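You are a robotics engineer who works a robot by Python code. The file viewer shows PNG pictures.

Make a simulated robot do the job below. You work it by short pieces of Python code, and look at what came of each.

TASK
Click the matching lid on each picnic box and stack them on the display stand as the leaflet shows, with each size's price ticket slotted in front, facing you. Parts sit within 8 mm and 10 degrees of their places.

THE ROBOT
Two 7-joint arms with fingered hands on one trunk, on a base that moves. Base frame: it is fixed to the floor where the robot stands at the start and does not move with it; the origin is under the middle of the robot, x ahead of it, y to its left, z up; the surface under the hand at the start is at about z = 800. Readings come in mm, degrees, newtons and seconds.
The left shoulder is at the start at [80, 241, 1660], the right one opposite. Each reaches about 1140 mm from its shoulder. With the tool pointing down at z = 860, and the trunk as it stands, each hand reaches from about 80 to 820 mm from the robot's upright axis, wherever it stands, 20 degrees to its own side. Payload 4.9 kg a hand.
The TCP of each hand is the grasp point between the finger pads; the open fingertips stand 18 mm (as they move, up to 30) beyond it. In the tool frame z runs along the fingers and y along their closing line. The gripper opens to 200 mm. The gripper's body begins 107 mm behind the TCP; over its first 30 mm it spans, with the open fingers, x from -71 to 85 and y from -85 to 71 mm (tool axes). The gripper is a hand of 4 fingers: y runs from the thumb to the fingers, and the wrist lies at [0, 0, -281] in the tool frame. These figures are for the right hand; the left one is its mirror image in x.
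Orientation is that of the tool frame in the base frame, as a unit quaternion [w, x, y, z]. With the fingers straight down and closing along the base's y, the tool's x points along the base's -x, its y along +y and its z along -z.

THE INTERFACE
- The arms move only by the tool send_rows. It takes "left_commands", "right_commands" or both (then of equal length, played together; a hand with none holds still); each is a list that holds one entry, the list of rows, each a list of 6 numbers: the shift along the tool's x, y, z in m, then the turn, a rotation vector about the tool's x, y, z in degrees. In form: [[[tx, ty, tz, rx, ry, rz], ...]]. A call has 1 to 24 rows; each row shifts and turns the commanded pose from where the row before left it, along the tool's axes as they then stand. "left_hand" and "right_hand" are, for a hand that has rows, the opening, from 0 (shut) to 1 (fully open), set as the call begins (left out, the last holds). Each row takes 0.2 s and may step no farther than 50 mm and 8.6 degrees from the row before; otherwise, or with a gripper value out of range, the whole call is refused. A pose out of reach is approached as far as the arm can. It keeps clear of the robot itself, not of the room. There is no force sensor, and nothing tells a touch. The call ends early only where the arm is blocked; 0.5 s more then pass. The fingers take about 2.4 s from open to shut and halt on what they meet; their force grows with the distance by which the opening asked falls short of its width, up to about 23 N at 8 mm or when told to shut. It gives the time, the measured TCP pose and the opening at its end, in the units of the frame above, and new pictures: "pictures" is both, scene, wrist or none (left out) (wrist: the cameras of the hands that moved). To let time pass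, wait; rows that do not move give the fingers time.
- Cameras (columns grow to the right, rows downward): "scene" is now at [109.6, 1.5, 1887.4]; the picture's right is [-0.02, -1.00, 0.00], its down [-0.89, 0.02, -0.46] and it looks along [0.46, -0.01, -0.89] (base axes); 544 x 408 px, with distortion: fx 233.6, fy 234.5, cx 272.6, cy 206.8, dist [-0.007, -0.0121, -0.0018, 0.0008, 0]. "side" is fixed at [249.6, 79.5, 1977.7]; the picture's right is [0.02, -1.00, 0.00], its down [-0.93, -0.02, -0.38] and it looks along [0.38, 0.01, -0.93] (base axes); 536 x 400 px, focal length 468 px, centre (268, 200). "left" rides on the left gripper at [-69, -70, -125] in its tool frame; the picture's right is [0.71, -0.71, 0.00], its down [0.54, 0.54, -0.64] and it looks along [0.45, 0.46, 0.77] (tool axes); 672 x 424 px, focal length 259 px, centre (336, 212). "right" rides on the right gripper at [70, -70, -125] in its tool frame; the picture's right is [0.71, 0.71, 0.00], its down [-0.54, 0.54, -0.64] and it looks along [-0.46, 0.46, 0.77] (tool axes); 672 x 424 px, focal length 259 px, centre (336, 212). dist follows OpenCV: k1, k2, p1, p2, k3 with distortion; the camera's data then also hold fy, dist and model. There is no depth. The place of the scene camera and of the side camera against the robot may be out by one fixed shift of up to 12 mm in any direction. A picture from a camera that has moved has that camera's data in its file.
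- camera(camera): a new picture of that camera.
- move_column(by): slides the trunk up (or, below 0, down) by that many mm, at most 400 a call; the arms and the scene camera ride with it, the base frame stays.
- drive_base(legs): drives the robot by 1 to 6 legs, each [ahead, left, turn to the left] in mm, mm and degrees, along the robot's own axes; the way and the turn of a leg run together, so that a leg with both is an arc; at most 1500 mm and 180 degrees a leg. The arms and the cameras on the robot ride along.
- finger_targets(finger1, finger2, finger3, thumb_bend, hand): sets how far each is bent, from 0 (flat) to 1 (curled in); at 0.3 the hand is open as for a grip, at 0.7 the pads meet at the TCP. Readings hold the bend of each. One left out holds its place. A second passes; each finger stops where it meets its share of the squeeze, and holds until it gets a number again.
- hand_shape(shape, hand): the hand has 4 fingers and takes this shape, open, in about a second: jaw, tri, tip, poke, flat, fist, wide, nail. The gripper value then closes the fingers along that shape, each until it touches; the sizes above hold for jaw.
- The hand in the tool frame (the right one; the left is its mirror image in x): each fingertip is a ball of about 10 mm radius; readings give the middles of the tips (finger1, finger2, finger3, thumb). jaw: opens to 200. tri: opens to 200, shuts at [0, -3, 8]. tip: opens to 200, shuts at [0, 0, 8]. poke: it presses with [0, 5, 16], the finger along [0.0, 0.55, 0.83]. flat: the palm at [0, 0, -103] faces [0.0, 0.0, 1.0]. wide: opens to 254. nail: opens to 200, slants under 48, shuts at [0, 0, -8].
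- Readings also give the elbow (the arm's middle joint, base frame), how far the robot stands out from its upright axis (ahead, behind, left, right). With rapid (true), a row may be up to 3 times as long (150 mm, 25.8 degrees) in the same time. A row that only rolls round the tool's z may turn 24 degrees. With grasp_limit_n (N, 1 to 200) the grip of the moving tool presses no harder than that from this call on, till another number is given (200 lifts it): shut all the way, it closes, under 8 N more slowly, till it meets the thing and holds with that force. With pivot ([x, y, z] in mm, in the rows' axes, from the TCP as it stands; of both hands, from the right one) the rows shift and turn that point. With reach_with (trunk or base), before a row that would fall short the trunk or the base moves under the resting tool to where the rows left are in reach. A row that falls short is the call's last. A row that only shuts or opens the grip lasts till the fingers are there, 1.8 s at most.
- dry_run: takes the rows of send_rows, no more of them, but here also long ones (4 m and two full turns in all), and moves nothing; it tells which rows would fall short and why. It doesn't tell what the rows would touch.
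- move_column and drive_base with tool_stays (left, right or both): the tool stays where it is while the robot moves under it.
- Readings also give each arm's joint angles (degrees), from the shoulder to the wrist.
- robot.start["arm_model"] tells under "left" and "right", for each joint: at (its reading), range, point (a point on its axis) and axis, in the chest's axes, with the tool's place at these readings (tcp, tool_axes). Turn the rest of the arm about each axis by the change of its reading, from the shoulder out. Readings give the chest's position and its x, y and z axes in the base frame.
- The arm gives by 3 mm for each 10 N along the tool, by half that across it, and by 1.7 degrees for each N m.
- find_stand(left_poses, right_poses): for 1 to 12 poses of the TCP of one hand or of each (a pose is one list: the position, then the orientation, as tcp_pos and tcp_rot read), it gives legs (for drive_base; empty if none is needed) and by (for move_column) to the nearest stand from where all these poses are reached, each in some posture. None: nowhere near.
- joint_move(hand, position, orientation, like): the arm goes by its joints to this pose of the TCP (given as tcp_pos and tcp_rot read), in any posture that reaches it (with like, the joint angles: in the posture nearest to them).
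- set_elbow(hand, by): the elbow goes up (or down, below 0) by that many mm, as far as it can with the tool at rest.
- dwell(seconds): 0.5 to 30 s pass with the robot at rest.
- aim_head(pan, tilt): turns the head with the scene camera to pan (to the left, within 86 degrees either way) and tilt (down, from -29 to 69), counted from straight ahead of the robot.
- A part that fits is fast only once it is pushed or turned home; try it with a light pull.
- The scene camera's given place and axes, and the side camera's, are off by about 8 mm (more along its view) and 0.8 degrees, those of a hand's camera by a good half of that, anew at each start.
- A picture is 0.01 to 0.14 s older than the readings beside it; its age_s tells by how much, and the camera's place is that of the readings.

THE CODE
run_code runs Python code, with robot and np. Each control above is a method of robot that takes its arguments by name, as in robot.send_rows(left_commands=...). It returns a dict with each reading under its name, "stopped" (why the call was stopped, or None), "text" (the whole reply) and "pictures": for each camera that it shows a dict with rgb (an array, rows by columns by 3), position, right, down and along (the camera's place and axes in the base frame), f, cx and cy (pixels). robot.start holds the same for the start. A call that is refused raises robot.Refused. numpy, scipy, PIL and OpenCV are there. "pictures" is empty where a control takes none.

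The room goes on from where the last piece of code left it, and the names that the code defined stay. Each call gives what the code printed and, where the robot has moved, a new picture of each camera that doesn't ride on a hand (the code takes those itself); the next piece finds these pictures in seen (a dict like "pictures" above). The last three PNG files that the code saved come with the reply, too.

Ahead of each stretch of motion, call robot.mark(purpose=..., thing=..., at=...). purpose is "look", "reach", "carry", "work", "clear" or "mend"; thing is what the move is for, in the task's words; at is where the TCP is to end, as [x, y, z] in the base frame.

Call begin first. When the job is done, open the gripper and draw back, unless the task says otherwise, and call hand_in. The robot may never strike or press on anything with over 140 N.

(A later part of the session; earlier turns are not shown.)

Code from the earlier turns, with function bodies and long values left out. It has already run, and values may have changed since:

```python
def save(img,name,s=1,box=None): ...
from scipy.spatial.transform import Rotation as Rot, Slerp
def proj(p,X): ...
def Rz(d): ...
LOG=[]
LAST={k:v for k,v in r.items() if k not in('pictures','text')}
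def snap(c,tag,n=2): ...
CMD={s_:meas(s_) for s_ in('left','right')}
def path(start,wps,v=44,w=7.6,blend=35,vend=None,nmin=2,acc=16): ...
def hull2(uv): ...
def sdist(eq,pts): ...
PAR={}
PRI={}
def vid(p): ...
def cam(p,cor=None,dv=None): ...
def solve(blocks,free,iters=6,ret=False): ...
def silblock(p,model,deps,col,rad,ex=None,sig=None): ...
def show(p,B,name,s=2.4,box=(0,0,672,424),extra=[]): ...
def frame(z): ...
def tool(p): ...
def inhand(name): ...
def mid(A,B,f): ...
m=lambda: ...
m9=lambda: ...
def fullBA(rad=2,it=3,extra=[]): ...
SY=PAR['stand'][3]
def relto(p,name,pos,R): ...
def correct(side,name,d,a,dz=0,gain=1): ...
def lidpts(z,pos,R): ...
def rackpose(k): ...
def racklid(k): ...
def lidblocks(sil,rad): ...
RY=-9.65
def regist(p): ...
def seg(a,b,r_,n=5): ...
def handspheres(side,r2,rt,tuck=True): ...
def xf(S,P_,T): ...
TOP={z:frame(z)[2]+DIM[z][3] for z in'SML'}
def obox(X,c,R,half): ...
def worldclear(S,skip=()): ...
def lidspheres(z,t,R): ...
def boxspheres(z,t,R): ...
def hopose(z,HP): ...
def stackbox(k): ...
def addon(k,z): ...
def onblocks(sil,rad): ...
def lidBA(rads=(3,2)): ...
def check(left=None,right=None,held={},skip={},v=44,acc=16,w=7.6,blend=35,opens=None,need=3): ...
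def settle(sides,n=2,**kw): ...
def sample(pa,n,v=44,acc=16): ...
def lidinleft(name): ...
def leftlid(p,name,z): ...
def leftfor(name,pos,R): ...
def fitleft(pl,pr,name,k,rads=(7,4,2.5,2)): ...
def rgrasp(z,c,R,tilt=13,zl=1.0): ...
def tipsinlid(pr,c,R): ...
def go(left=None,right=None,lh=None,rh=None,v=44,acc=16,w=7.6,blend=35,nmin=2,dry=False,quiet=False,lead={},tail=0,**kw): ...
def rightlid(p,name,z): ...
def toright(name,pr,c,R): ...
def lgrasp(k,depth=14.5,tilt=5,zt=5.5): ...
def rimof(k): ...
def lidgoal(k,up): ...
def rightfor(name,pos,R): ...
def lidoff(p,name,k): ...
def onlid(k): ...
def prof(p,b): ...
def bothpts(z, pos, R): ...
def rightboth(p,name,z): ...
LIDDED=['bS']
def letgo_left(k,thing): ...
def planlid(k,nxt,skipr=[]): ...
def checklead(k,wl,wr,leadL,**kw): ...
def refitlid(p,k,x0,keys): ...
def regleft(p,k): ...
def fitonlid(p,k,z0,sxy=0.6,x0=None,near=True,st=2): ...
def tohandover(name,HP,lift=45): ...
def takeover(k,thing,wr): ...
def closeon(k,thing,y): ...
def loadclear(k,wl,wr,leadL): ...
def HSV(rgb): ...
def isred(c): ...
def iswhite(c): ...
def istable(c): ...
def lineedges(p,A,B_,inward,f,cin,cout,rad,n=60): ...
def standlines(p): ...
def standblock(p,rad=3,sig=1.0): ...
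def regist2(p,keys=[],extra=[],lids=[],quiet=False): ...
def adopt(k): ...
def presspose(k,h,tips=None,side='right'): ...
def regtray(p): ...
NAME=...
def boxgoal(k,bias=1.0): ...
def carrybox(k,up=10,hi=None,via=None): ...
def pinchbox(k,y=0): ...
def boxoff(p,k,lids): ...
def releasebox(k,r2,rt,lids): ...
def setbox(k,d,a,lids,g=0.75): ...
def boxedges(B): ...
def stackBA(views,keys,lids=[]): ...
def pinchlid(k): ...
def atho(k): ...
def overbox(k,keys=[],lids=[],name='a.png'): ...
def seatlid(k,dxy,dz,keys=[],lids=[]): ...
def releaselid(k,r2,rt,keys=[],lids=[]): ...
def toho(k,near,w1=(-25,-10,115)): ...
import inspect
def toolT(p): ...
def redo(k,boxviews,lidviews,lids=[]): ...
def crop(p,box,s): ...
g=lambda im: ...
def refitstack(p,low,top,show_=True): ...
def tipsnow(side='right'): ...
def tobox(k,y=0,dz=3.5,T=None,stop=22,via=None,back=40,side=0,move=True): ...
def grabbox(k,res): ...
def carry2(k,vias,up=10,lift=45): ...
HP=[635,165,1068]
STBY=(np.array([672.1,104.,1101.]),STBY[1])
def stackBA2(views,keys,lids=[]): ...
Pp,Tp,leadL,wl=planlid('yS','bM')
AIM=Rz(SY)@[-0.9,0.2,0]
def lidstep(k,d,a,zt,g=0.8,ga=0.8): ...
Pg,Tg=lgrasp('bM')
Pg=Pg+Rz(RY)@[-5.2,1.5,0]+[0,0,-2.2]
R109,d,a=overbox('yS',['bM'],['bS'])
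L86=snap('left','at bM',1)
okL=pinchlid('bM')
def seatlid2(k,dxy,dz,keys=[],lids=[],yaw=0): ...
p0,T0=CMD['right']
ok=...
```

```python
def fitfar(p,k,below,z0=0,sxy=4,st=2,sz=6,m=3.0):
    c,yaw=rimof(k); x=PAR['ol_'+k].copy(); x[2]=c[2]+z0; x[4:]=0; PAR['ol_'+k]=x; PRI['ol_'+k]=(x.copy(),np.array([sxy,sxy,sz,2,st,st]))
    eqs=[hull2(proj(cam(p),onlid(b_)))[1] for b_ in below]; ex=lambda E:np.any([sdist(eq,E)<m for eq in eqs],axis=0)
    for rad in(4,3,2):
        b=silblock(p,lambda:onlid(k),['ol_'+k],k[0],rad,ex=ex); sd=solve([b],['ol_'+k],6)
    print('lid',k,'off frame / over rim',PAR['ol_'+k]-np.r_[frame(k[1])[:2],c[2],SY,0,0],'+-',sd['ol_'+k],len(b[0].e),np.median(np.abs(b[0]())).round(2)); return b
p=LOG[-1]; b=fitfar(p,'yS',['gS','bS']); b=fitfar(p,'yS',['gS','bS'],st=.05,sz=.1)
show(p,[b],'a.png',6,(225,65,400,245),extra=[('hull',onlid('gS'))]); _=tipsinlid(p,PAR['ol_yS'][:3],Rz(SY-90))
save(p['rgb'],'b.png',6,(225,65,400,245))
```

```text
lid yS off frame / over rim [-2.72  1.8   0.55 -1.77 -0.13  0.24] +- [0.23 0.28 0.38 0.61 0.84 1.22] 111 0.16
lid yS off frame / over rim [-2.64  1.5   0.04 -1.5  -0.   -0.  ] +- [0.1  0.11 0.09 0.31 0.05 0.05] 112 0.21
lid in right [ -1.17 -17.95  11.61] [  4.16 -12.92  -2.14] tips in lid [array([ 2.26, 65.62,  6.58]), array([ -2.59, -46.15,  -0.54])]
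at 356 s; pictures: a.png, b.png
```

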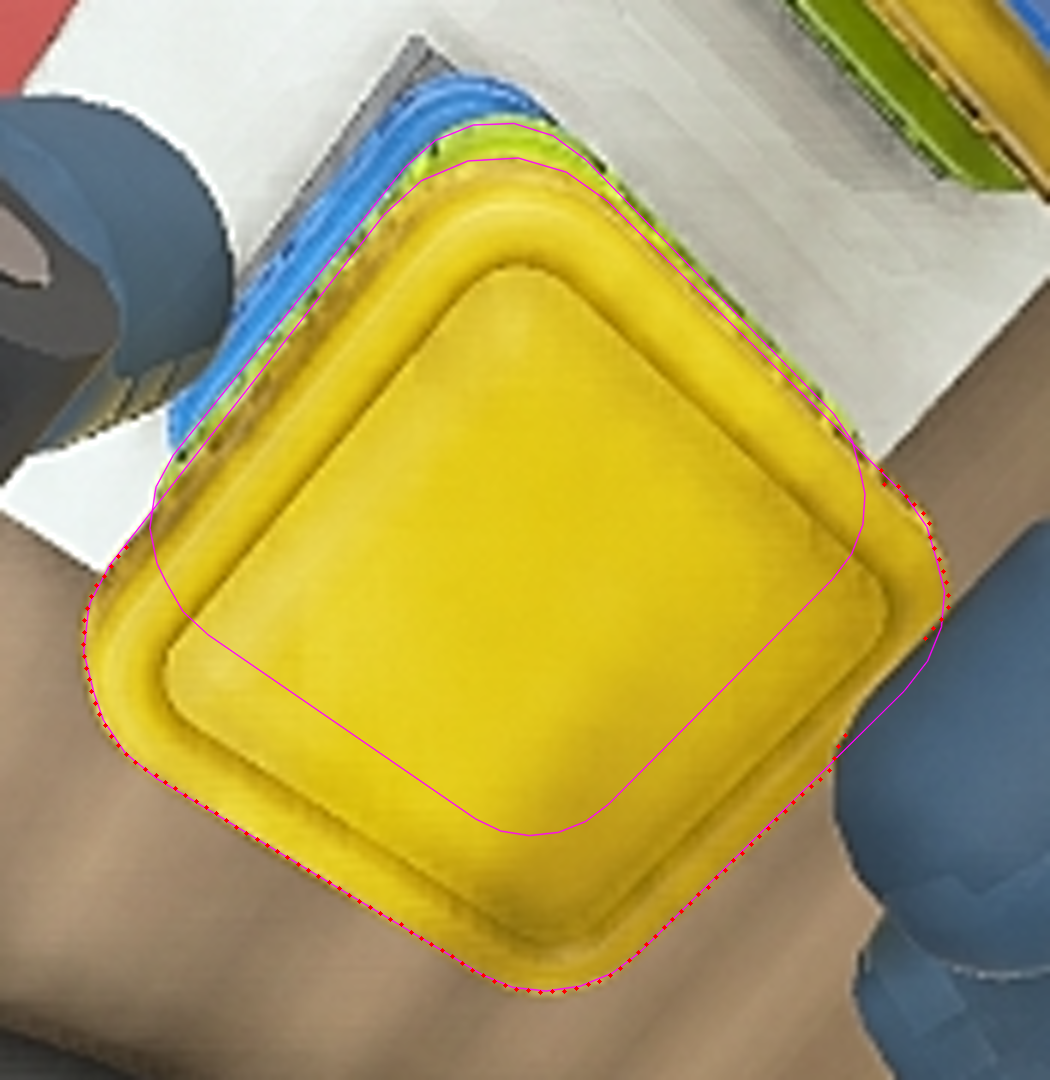

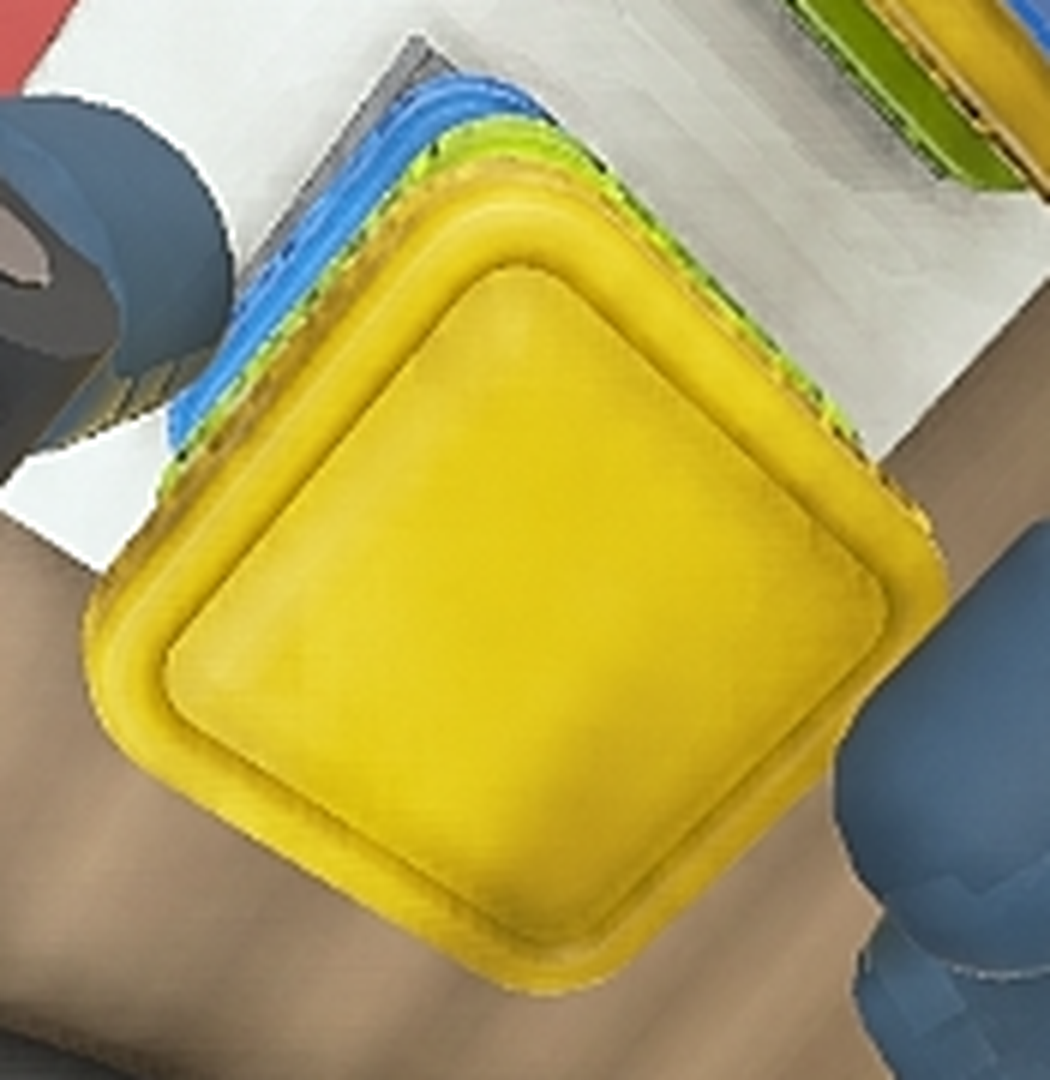

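```python
adopt('yS'); LIDDED.append('yS'); TOP['S']=rimof('yS')[0][2]+4
def toho(k,near,w1=(-25,-10,115),sh=0):
    wl=tohandover('l_'+k,HP); p0,T0=CMD['left']; wl=[(p0+w1,mid(T0,wl[-1][1],0.12))]+wl[2:]; t,Ro=lidinleft('l_'+k)
    ldL=[(p0+[0,0,12],T0),(p0+[0,0,32],T0)]; q0,U0=CMD['right']; q0=q0+Rz(SY)@[sh,0,0]; ldR=[(q0+[0,0,8],U0),(q0+[0,0,22],U0)]; wr=[(q0+[0,0,55],U0),STBY]
    sv=dict(CMD); CMD['left']=ldL[-1]; CMD['right']=ldR[-1]
    try: ok=check(left=wl,right=wr,held={'left':lidspheres(k[1],t,Ro)},skip={'right':near},blend=25,need=8)
    finally: CMD.update(sv)
    kw=dict(left=wl,right=wr,blend=25,lead={'left':ldL,'right':ldR})
    if not(ok and go(dry=True,**kw)): return False,None
    robot.mark(purpose='carry',thing=NAME[k]+' lid',at=wl[-1][0].round().tolist())
    go(tail=1,**kw); return atho(k)
ok,wr=toho('bM',['S'],(-20,-30,135),sh=-4); print(ok)
```

```text
yS off its frame by [-2.64  1.5  72.24 -1.5 ]
17 rows {'left': (60.2, 'lid_gL', 0.5), 'right': (58.1, 'stackM', 0.5), 'hands': (40.6, '((11), (57))', 17), 'left load': (53.7, 'lid_gL', 2.5)}
19 rows: in reach
left t 360.9 pos [ 604.6  185.  1075. ] err [ 2.19 -0.45 -0.92] rot err [ 0.17 -0.12 -0.08] w 42.9 fingers bend [0.75, 0.72, 0.75, 0.69] 
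   tips [[-34.7, -0.3, -37.7], [-1.0, 5.7, 4.9], [34.2, -0.2, -39.1], [0.4, -11.5, 7.2]] q [-1.5, -17.5, 13.3, 100.1, 95.4, -70.8, -96.9] chest z 1610.8
right t 360.9 pos [ 672.9  104.8 1098.2] err [ 0.8  0.8 -2.8] rot err [-0.45 -0.24  0.11] w 72.1 fingers bend [0.75, 0.54, 0.75, 0.48] 
   tips [[34.9, 0.0, -38.6], [0.2, 49.2, 9.4], [-34.7, 0.3, -38.9], [-0.1, -64.1, 9.2]] q [-69.5, 35.1, 60.2, 96.5, -33.0, -111.8, -29.0] chest z 1610.8
l_bM [23.18 -5.56 32.32 -5.06 -1.71 -2.07] +- [0.69 0.81 0.98 0.45 0.26 0.3 ] [(58, np.float64(0.25)), (120, np.float64(0.03))] [-0.19 -0.23  0.08  0.   -0.01 -0.02] [ 0.2   0.22 -0.06  0.01 -0.01  0.  ]
[ 638.66  162.78 1071.19] [-4.7   0.75 -0.46] right tool-cmd [ 2.19  1.73 -2.96]
5 rows {'right': (116.2, 'stackL', 5), 'hands': (11.4, '((10), (52))', 5)}
5 rows {'right': (116.5, 'stackL', 5), 'hands': (11.4, '((10), (52))', 5)}
True
at 361 s; pictures: scene, side, a.png, b.png
```

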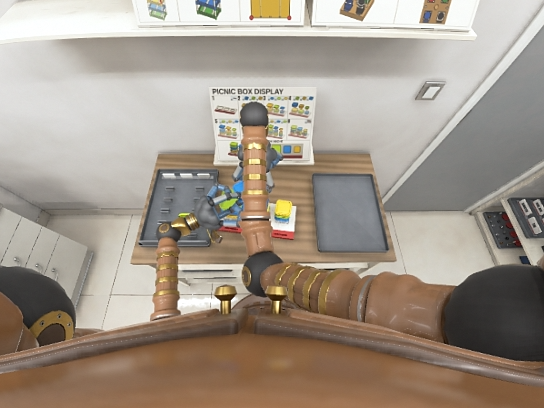

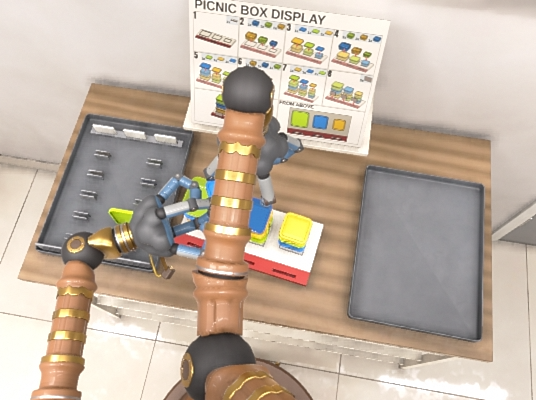

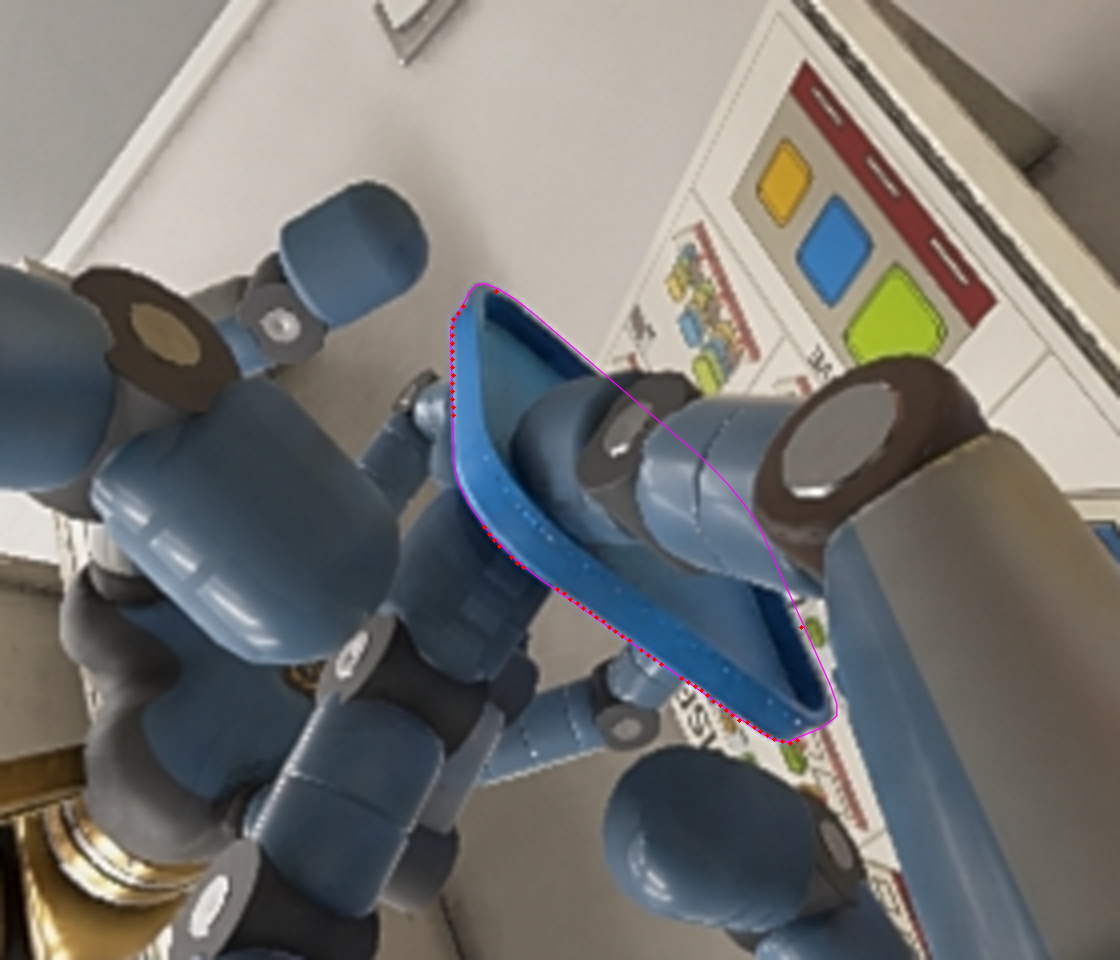

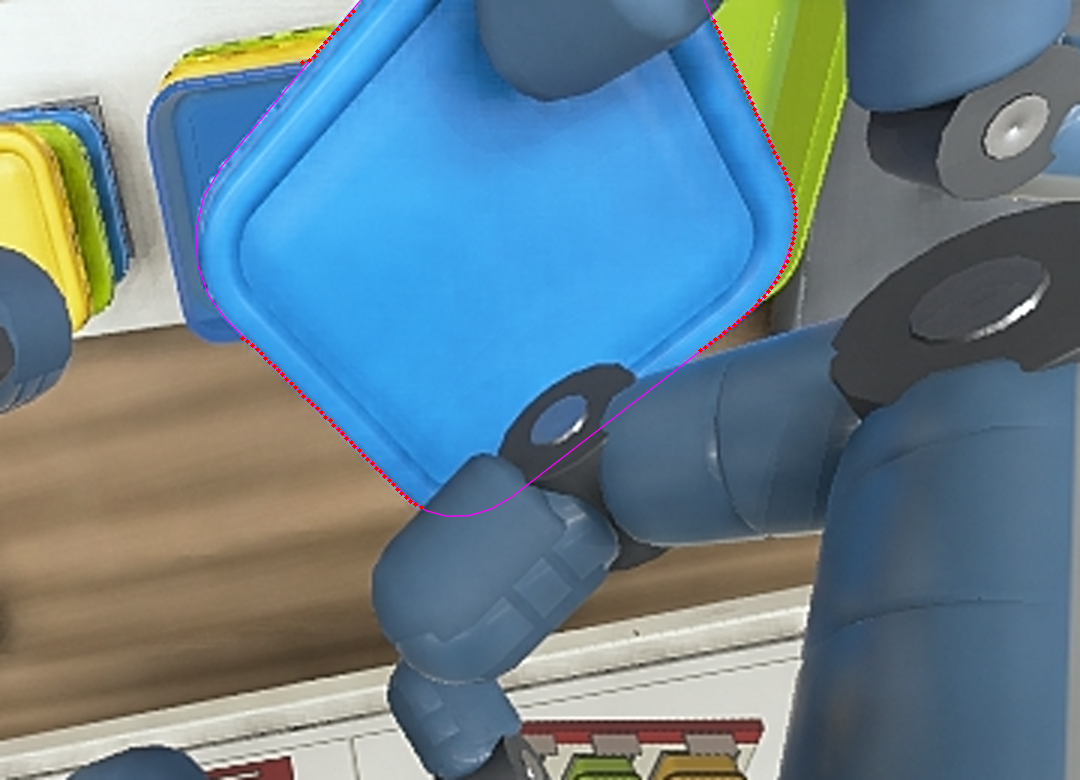

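```python
def tiproom(k,wr,pl,e=np.zeros(3)):
    O,T=tool(pl); t,Ro=lidinleft('l_'+k); c=O+T@t; R=T@Ro; h=PAR['ldim_'+k[1]][0]
    pa=path(CMD['right'],wr,44,7.6,12); out=[]
    for P_,T_ in sample(pa,14,44,12):
        out.append([(R.T@(P_+e+T_@np.array(LAST['right_fingertips'][i])-c)).round().astype(int).tolist() for i in(1,3)])
    for o in out: print(o)
pl=[p for p in LOG if p['cam']=='left'][-1]
tiproom('bM',wr,pl,np.array([2,1.5,-3.]))
```

```text
[[65, 63, 15], [66, -51, 11]]
[[61, 62, 15], [62, -51, 11]]
[[56, 62, 15], [56, -51, 11]]
[[49, 61, 14], [50, -52, 11]]
[[42, 61, 14], [43, -53, 12]]
[[36, 60, 14], [36, -53, 12]]
[[29, 60, 13], [30, -54, 12]]
[[22, 59, 13], [23, -54, 12]]
[[16, 58, 12], [16, -55, 12]]
[[10, 58, 10], [11, -55, 10]]
[[6, 58, 7], [6, -55, 7]]
[[2, 58, 3], [3, -56, 3]]
[[0, 58, 0], [0, -56, 0]]
[[-1, 58, -1], [-1, -56, -1]]
at 361 s; pictures: none, as the robot has not moved
```

```python
wr=[(p_+[0,0,1.2],T_) for p_,T_ in wr]
ok=takeover('bM','blue middle lid',wr)
def planM():
    global Pp,Tp,leadL,wl,wr
    Pp,Tp,leadL,wl=planlid('bM','gL'); pr_,Tr=CMD['right']; Pg,Tg=lgrasp('gL')
    wl[-1]=(Pg+Rz(RY)@[-3,0,0]+[0,0,36],Tg)
    wr=[(pr_+[8,-35,-8],mid(Tr,Tp,0.25)),(Pp+[0,0,40],Tp),(Pp,Tp)]
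    ok=checklead('bM',wl,wr,leadL,need=1.5) and loadclear('bM',wl,wr,leadL)>2; print(ok); return ok
if ok: ok=planM()
```

```text
right t 362.4 pos [ 644.5  163.9 1082. ] err [-0.79  0.48 -0.8 ] rot err [-0.42 -0.18  0.16] w 72.1 fingers bend [0.75, 0.54, 0.75, 0.48] 
   tips [[34.9, 0.0, -38.6], [0.2, 49.2, 9.4], [-34.7, 0.3, -38.9], [-0.1, -64.1, 9.2]] q [-73.8, 37.0, 65.4, 94.5, -28.1, -113.8, -25.2] chest z 1610.3
l_bM [22.05 -6.11 31.02 -5.18 -1.89 -1.89] +- [0.72 0.88 1.17 0.57 0.25 0.28] [(55, np.float64(0.31)), (138, np.float64(0.2))] [-0.    0.09 -0.16  0.01  0.   -0.  ] [-0.01 -0.09  0.15 -0.01  0.    0.01]
lid in right [-0.09 -6.75 10.99] [ -0.11 -12.68   0.21] tips in lid [array([-0.14, 55.95,  1.53]), array([  0.62, -57.35,   1.83])]
right t 363.5 pos [ 644.6  164.1 1082. ] err [-0.69  0.68 -0.8 ] rot err [-0.42 -0.18  0.16] w 65.4 fingers bend [0.75, 0.56, 0.75, 0.52] 
   tips [[34.9, 0.0, -38.6], [1.0, 45.0, 10.0], [-34.7, 0.3, -38.9], [0.0, -55.0, 8.2]] q [-73.8, 37.0, 65.4, 94.4, -28.1, -113.8, -25.3] chest z 1610.3
l_bM [21.85 -6.97 31.23 -4.54 -1.42 -2.47] +- [0.81 1.   1.06 0.71 0.27 0.3 ] [(47, np.float64(0.22)), (132, np.float64(0.19))] [ 0.07  0.18 -0.03 -0.    0.    0.01] [-0.07 -0.18  0.02 -0.01  0.   -0.  ]
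lid in right [-0.04 -6.58 11.26] [  0.55 -12.07  -0.27] tips in lid [array([-0.46, 51.56,  1.92]), array([  0.32, -48.45,   2.56])]
half width 50.008024798834455 want 50.21007693368969
left t 364.4 pos [ 604.1  184.6 1074.8] err [ 1.69 -0.85 -1.12] rot err [ 0.09 -0.13 -0.41] w 47.2 fingers bend [0.75, 0.67, 0.75, 0.63] 
   tips [[-34.7, -0.3, -37.7], [0.0, 17.8, 6.6], [34.2, -0.2, -39.1], [0.4, -27.2, 5.4]] q [-1.6, -17.3, 13.4, 100.0, 95.3, -71.3, -96.7] chest z 1610.3
right t 364.4 pos [ 644.6  164.2 1081.9] err [-0.69  0.78 -0.9 ] rot err [-0.42 -0.18  0.16] w 64.7 fingers bend [0.75, 0.55, 0.75, 0.52] 
   tips [[34.9, 0.0, -38.6], [0.8, 45.7, 9.8], [-34.7, 0.3, -38.9], [-0.2, -53.8, 8.2]] q [-73.8, 37.0, 65.4, 94.4, -28.1, -113.8, -25.3] chest z 1610.3
l_bM [24.56 -5.5  31.21 -4.79 -0.78 -3.36] +- [0.83 0.87 1.04 0.51 0.27 0.29] [(50, np.float64(0.24)), (122, np.float64(0.21))] [ 0.58  0.37 -0.32  0.01  0.02  0.03] [-0.55 -0.35  0.34 -0.02  0.02 -0.  ]
lid in right [ 0.19 -4.76 11.55] [  1.54 -12.25  -0.43] tips in lid [array([ 0.29, 50.4 ,  3.14]), array([  0.59, -49.11,   1.92])]
r_bM [  0.19  -4.76  11.55   1.54 -12.25  -0.43]
left tips in lid [array([-22.3 , -26.26,  23.77]), array([-27.27, -23.28, -20.87])]
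18 rows {'left': (12.6, 'lid_gL', 18), 'right': (6.3, 'stackM', 18), 'hands': (12.5, '((8), (52))', 0.5), 'right load': (6.9, 'stackM', 18)}
19 rows: in reach
lid to left hand [  5.  31.  54.  67.  80.  90.  99. 110. 120. 126. 129. 133. 135. 135. 137. 135. 132. 132.]
True
at 364 s; pictures: scene, side, a.png, b.png
```

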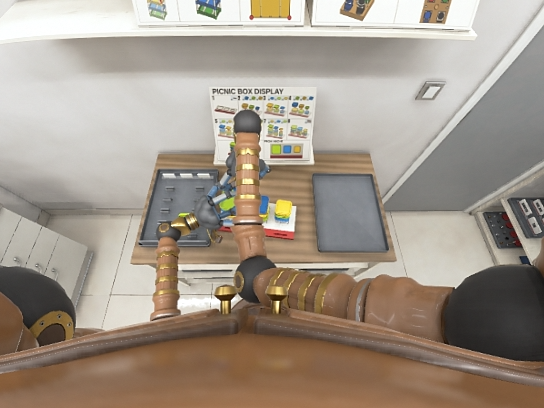

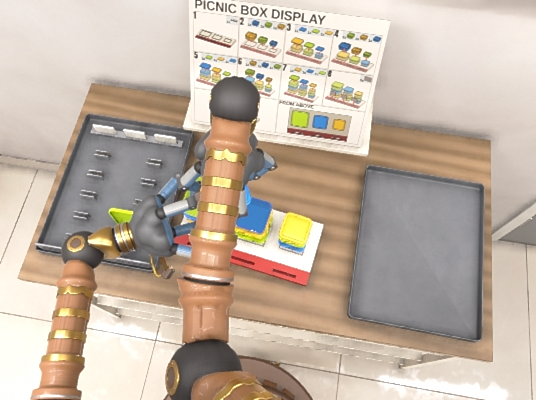

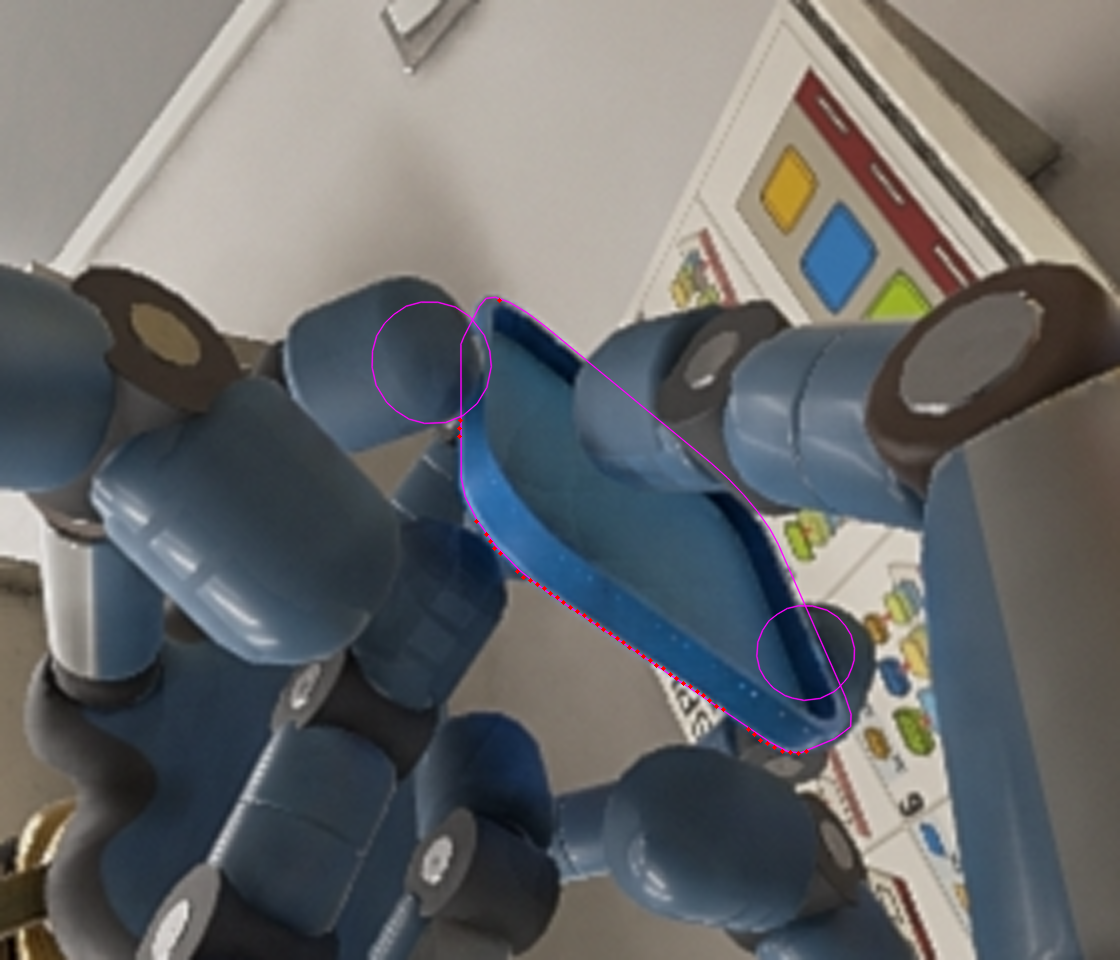

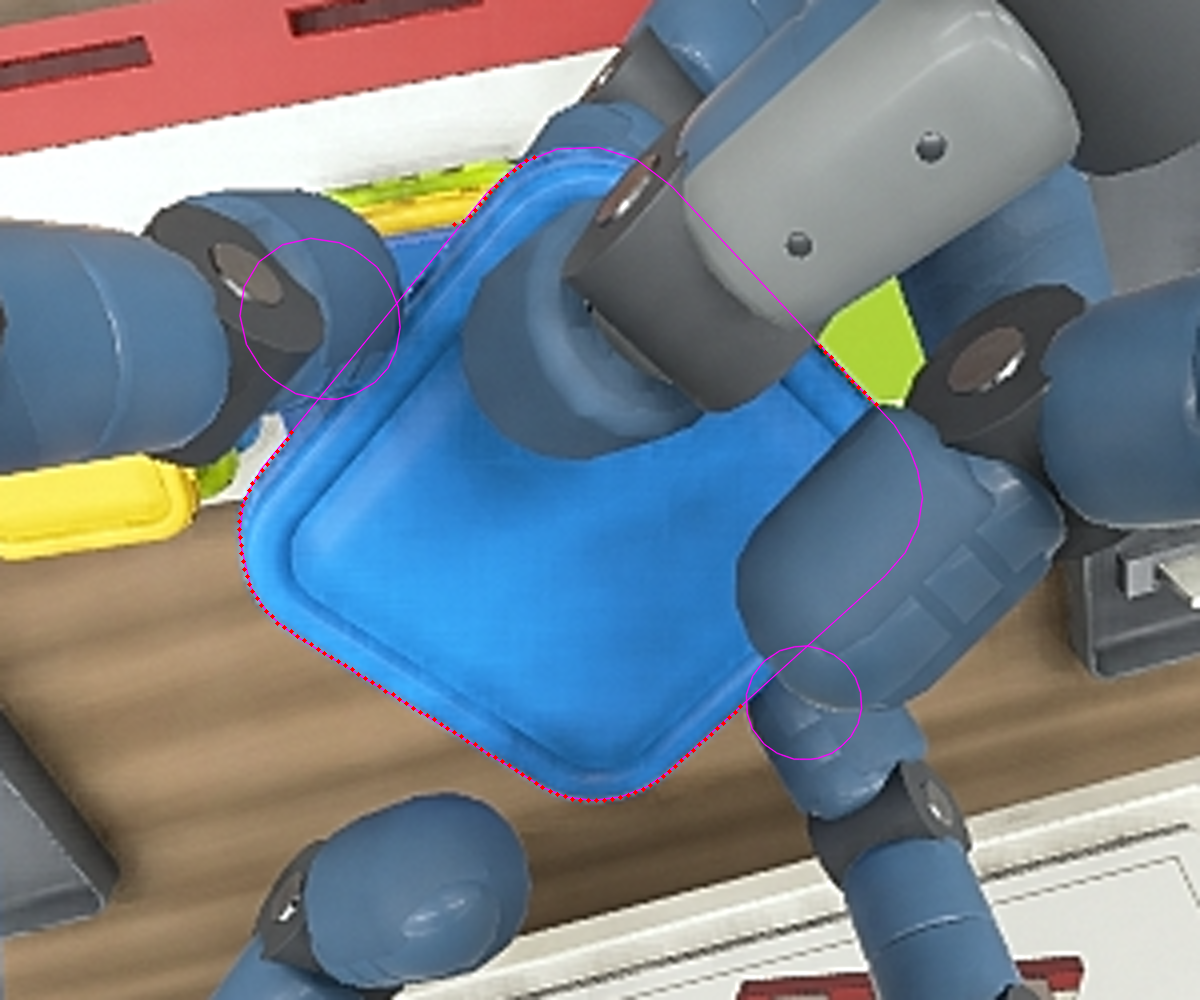

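```python
robot.mark(purpose='carry',thing='blue middle lid',at=(Pp-[0,0,13]).round().tolist())
go(left=wl,right=wr,lead={'left':leadL},blend=25,tail=2)
R110,d,a=overbox('bM',['gL'],['yM']); L87=snap('left','pre gL',1); B,e=regleft(L87,'gL'); show(L87,B,'b.png',2)
save(R110['rgb'],'c.png',6,(220,60,440,280)); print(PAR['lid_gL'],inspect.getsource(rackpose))
```

```text
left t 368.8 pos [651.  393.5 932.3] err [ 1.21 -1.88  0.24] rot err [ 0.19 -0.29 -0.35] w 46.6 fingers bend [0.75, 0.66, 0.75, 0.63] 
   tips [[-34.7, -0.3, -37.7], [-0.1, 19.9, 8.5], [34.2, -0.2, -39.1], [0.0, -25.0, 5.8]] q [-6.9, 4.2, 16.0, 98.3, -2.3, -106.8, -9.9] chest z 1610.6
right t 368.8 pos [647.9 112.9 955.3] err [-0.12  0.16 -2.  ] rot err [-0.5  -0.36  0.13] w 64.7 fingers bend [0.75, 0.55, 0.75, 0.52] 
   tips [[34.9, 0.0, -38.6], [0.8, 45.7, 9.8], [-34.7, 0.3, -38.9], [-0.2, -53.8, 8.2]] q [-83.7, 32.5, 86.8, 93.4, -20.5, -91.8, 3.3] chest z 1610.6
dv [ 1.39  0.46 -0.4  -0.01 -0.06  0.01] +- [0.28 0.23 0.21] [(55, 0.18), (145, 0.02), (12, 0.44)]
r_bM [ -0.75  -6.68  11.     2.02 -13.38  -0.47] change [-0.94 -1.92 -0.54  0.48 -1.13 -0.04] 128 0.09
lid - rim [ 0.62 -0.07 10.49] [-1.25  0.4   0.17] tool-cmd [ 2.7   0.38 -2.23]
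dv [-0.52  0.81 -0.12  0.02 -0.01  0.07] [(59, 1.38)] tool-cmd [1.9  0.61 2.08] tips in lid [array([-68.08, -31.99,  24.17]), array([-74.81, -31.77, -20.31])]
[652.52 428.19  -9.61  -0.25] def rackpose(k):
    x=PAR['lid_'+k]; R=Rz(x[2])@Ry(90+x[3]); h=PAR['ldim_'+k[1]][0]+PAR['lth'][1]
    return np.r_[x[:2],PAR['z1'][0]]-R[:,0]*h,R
at 369 s; pictures: scene, side, a.png, b.png, c.png
```

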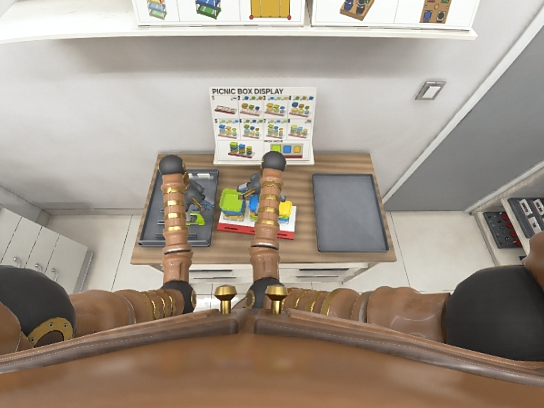

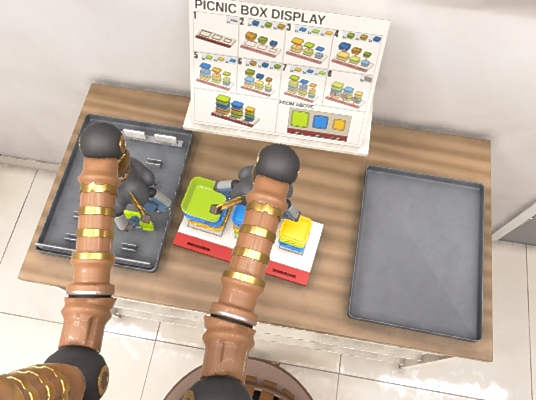

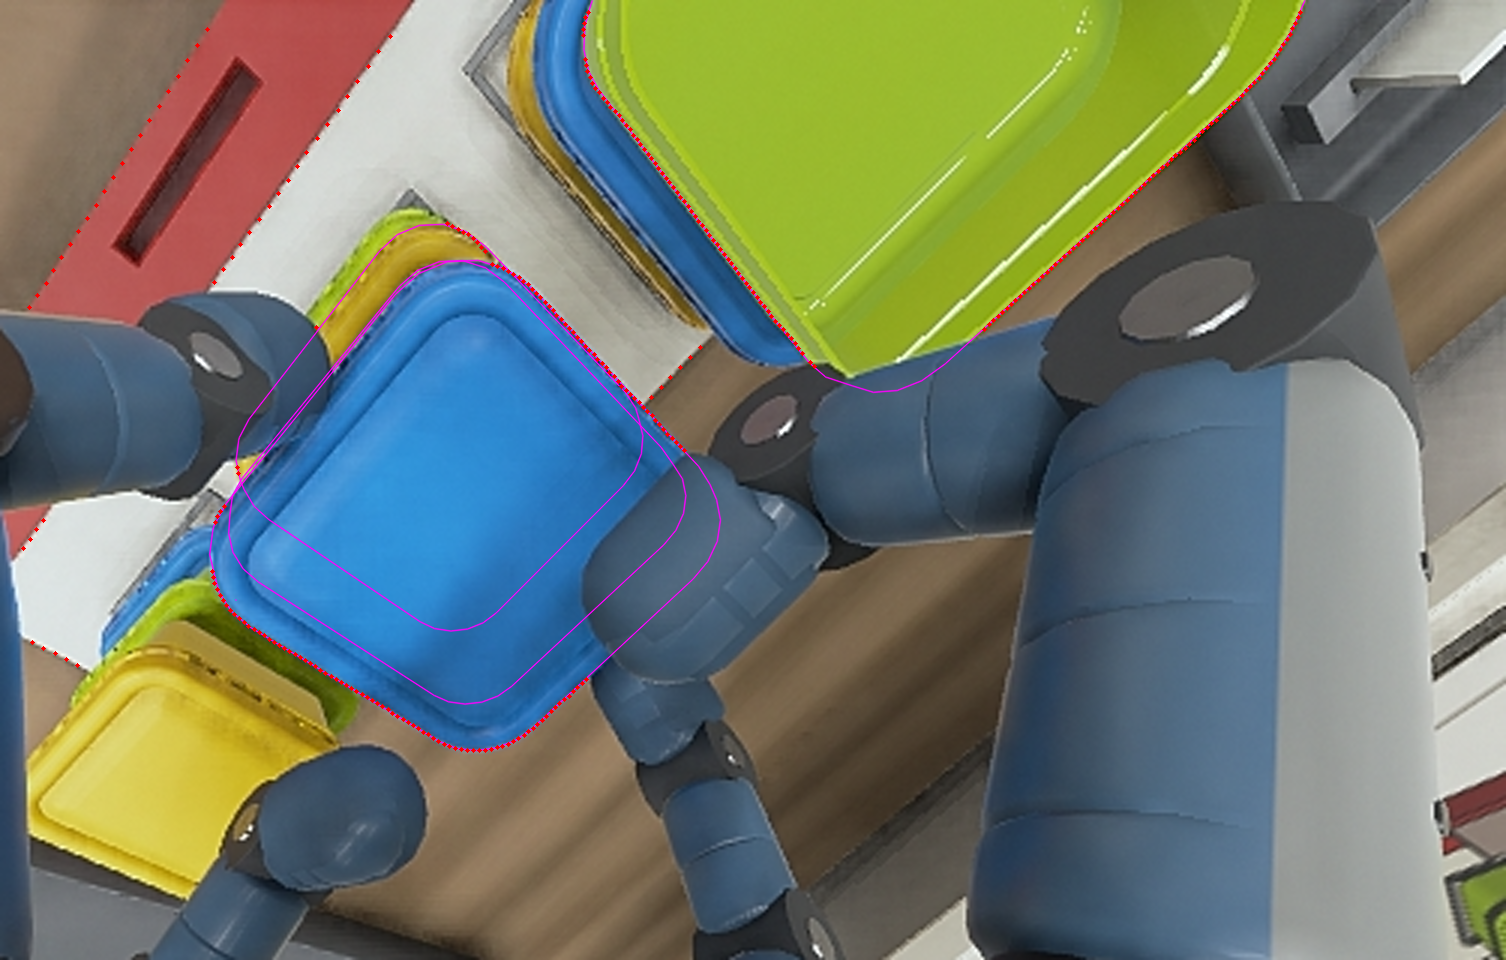

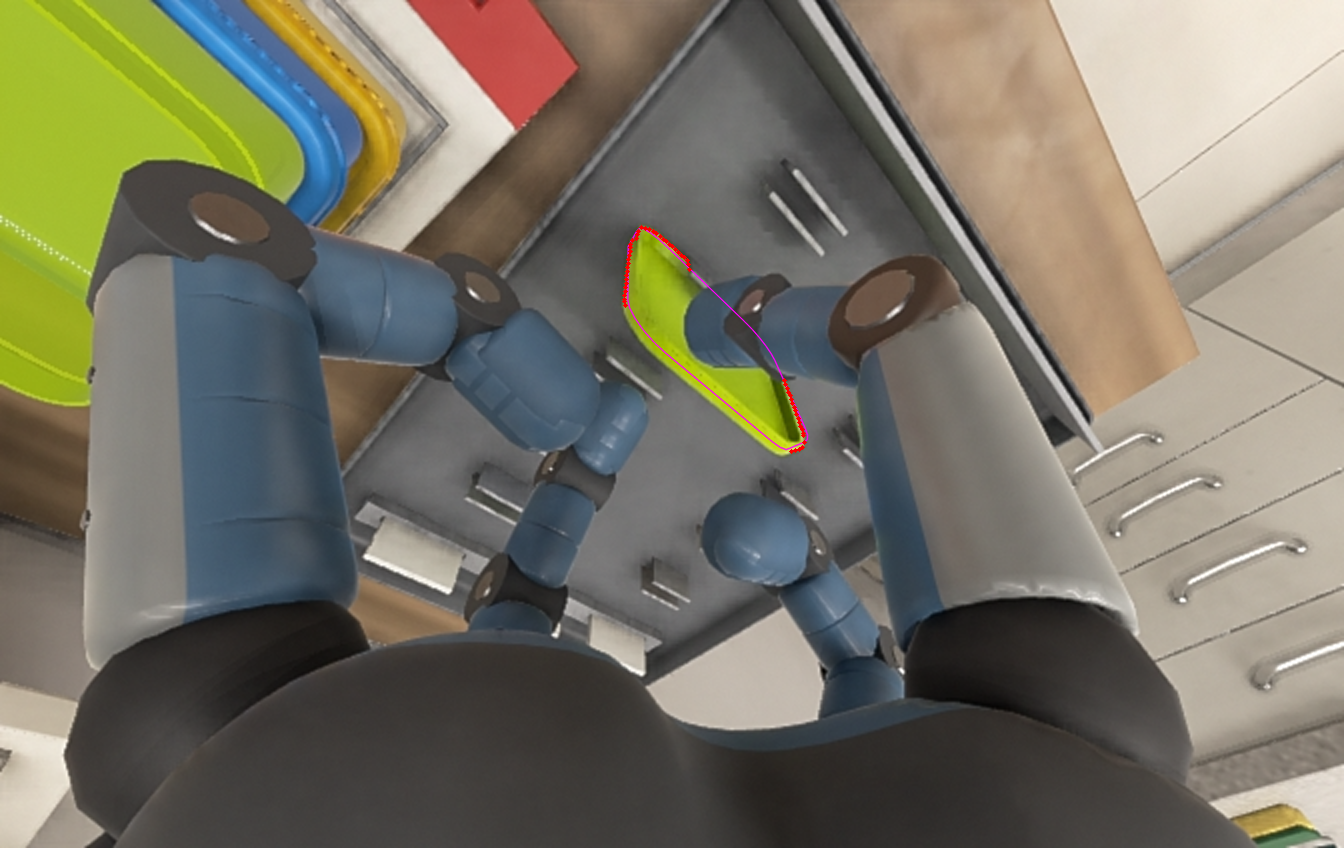

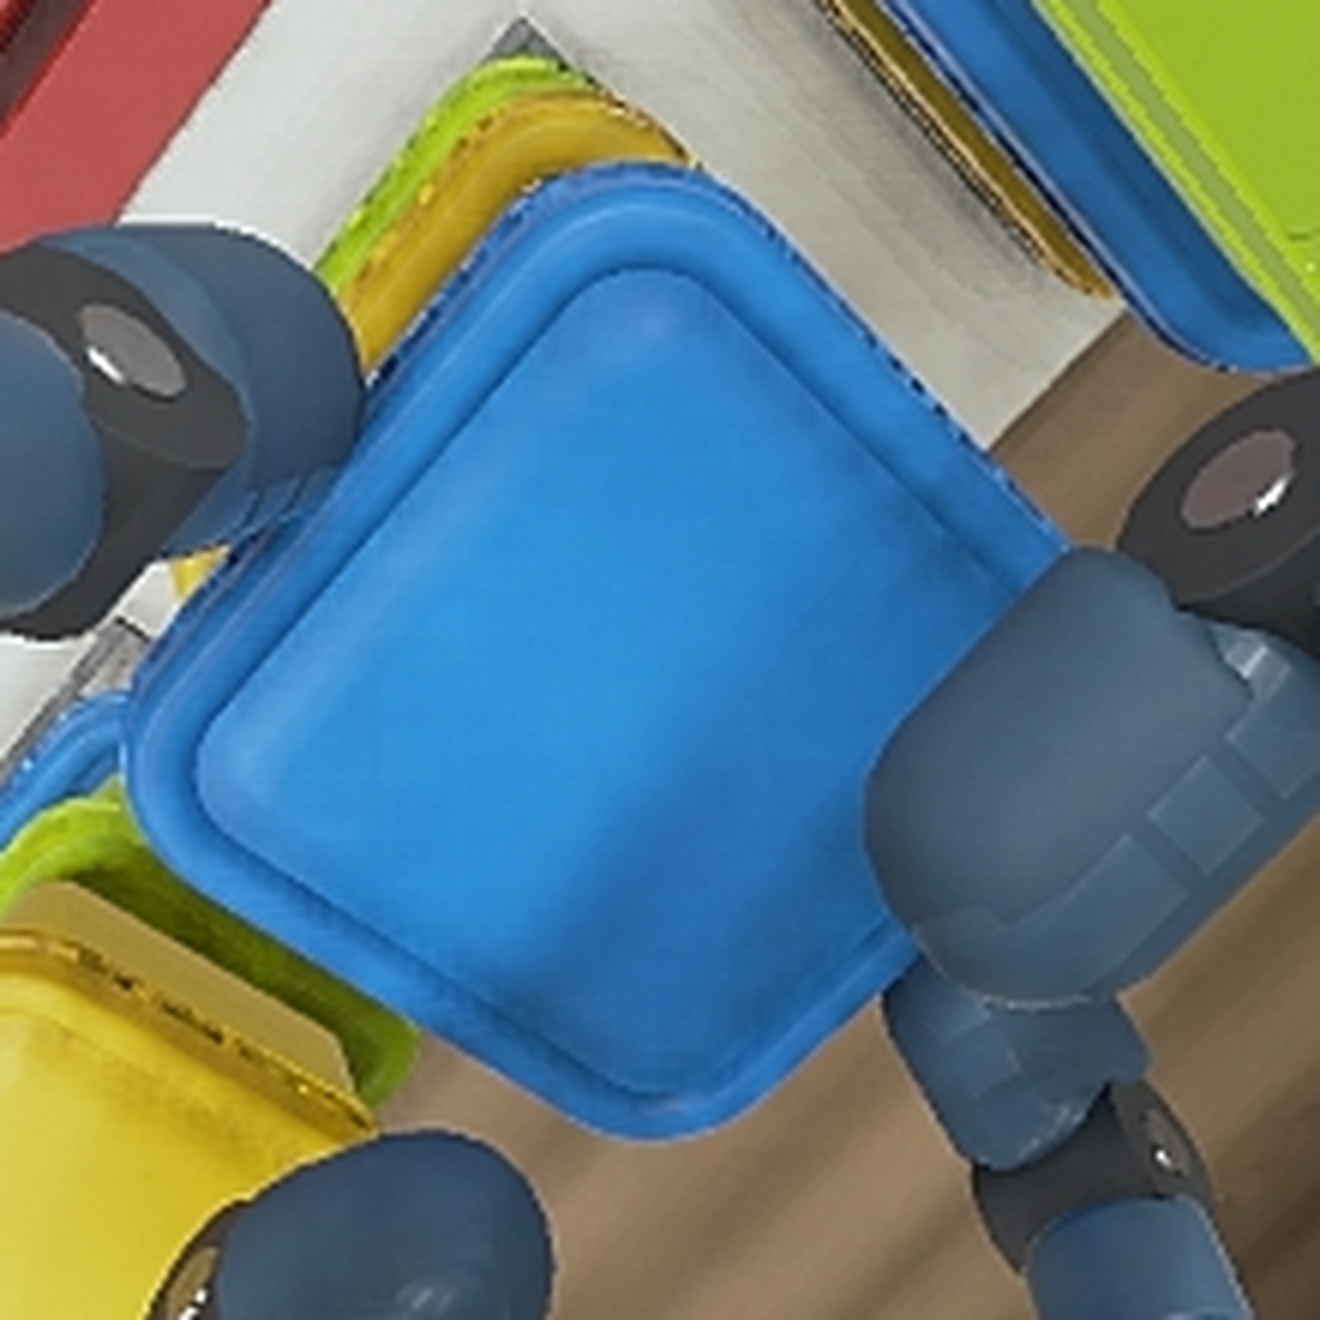

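```python
PAR[vid(L87)][:]=0
x0=PAR['lid_gL'].copy(); PRI['lid_gL']=(x0.copy(),np.array([2,3,2,5.]))
for rad in(7,5,3,2):
    LB=lidblocks([(L87,'gL')],rad)+[b for b in [standblock(L87,min(rad,4))] if b]; sd=solve(LB,['lid_gL',vid(L87)],4)
print(PAR['lid_gL']-x0,sd,PAR[vid(L87)],[(len(b[0].e),np.median(np.abs(b[0]())).round(2)) for b in LB]); show(L87,LB,'b.png',3,(150,0,480,260))
O,T=tool(L87); c,R=rackpose('gL'); print([R.T@(O+T@np.array(LAST['left_fingertips'][i])-c) for i in(1,3)],O-CMD['left'][0])
Pg,Tg=lgrasp('gL'); print(Pg,CMD['left'][0])
```

```text
[-0.92  0.22  0.08  2.97] {'lid_gL': array([0.42, 0.38, 0.18, 0.18]), 'dv_249': array([0.39, 0.38, 0.49, 0.07, 0.07, 0.08])} [ 0.34  0.5  -0.71  0.02 -0.02  0.02] [(117, np.float64(0.08)), (25, np.float64(0.13))]
[array([-68.14, -32.58,  20.92]), array([-72.54, -32.22, -23.85])] [ 3.76 -0.16  0.91]
[654.4  394.67 896.  ] [649.79 395.38 932.06]
at 369 s; pictures: b.png
```

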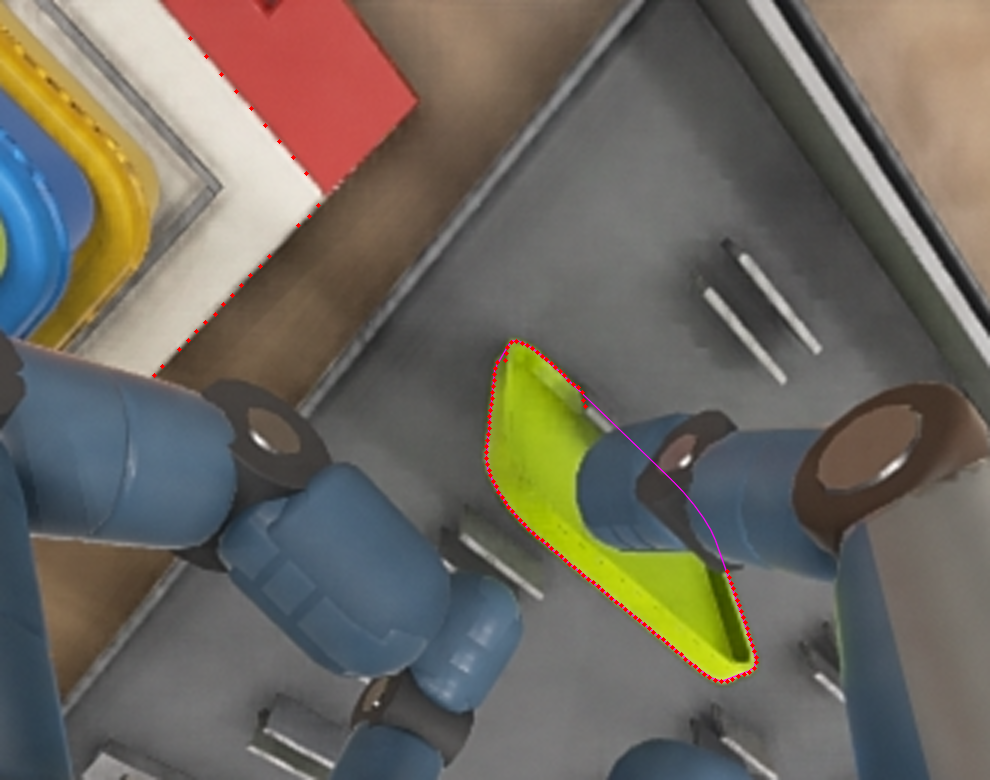

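```python
Pg=CMD['left'][0]+Rz(RY)@[2.3,0,0]+[0,0,-36.5]
okc=check(left=[(Pg,Tg)],skip={'left':['lid_gL']},need=6); print(okc)
if okc:
    go(left=[(Pg,Tg)],right=[lidstep('bM',d,a*[0.5,1,1],7.2,g=0.9)],acc=8,v=14,tail=1)
    R111,d,a=overbox('bM',['gL'],[]); save(R111['rgb'],'c.png',6,(220,60,440,280))
    L88=snap('left','at gL',1); B,e=regleft(L88,'gL')
```

```text
3 rows {'left': (6.8, 'stackL', 3), 'hands': (104.1, '((72), (57))', 0.5)}
True
left t 370.0 pos [654.6 392.6 896.5] err [ 2.54 -2.4   0.94] rot err [ 0.19 -0.29 -0.35] w 46.6 fingers bend [0.75, 0.66, 0.75, 0.63] 
   tips [[-34.7, -0.3, -37.7], [-0.1, 19.9, 8.5], [34.2, -0.2, -39.1], [0.0, -25.0, 5.8]] q [-6.7, 4.1, 15.9, 93.3, -2.2, -101.7, -9.8] chest z 1610.6
right t 370.0 pos [648.  114.3 952.3] err [ 1.32  1.19 -1.72] rot err [-0.51 -0.11  0.18] w 64.7 fingers bend [0.75, 0.55, 0.75, 0.52] 
   tips [[34.9, 0.0, -38.6], [0.8, 45.7, 9.8], [-34.7, 0.3, -38.9], [-0.2, -53.8, 8.2]] q [-83.8, 32.3, 87.2, 93.1, -20.0, -91.4, 3.3] chest z 1610.6
dv [ 0.95 -0.76 -0.44 -0.04 -0.05 -0.03] +- [0.28 0.23 0.21] [(53, 0.2), (137, 0.04)]
r_bM [  0.61  -6.78  11.12   1.6  -12.63  -0.53] change [ 1.36 -0.1   0.12 -0.42  0.75 -0.06] 141 0.14
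lid - rim [-0.06  1.1   7.  ] [-0.4  -0.21  0.12] tool-cmd [ 3.05 -0.2  -2.62]
dv [ 0.57  0.88  0.09  0.04  0.   -0.01] [(147, 0.21)] tool-cmd [4.25 0.53 1.59] tips in lid [array([-32.49, -31.85,  25.29]), array([-36.89, -31.42, -19.48])]
at 370 s; pictures: scene, side, a.png, c.png
```

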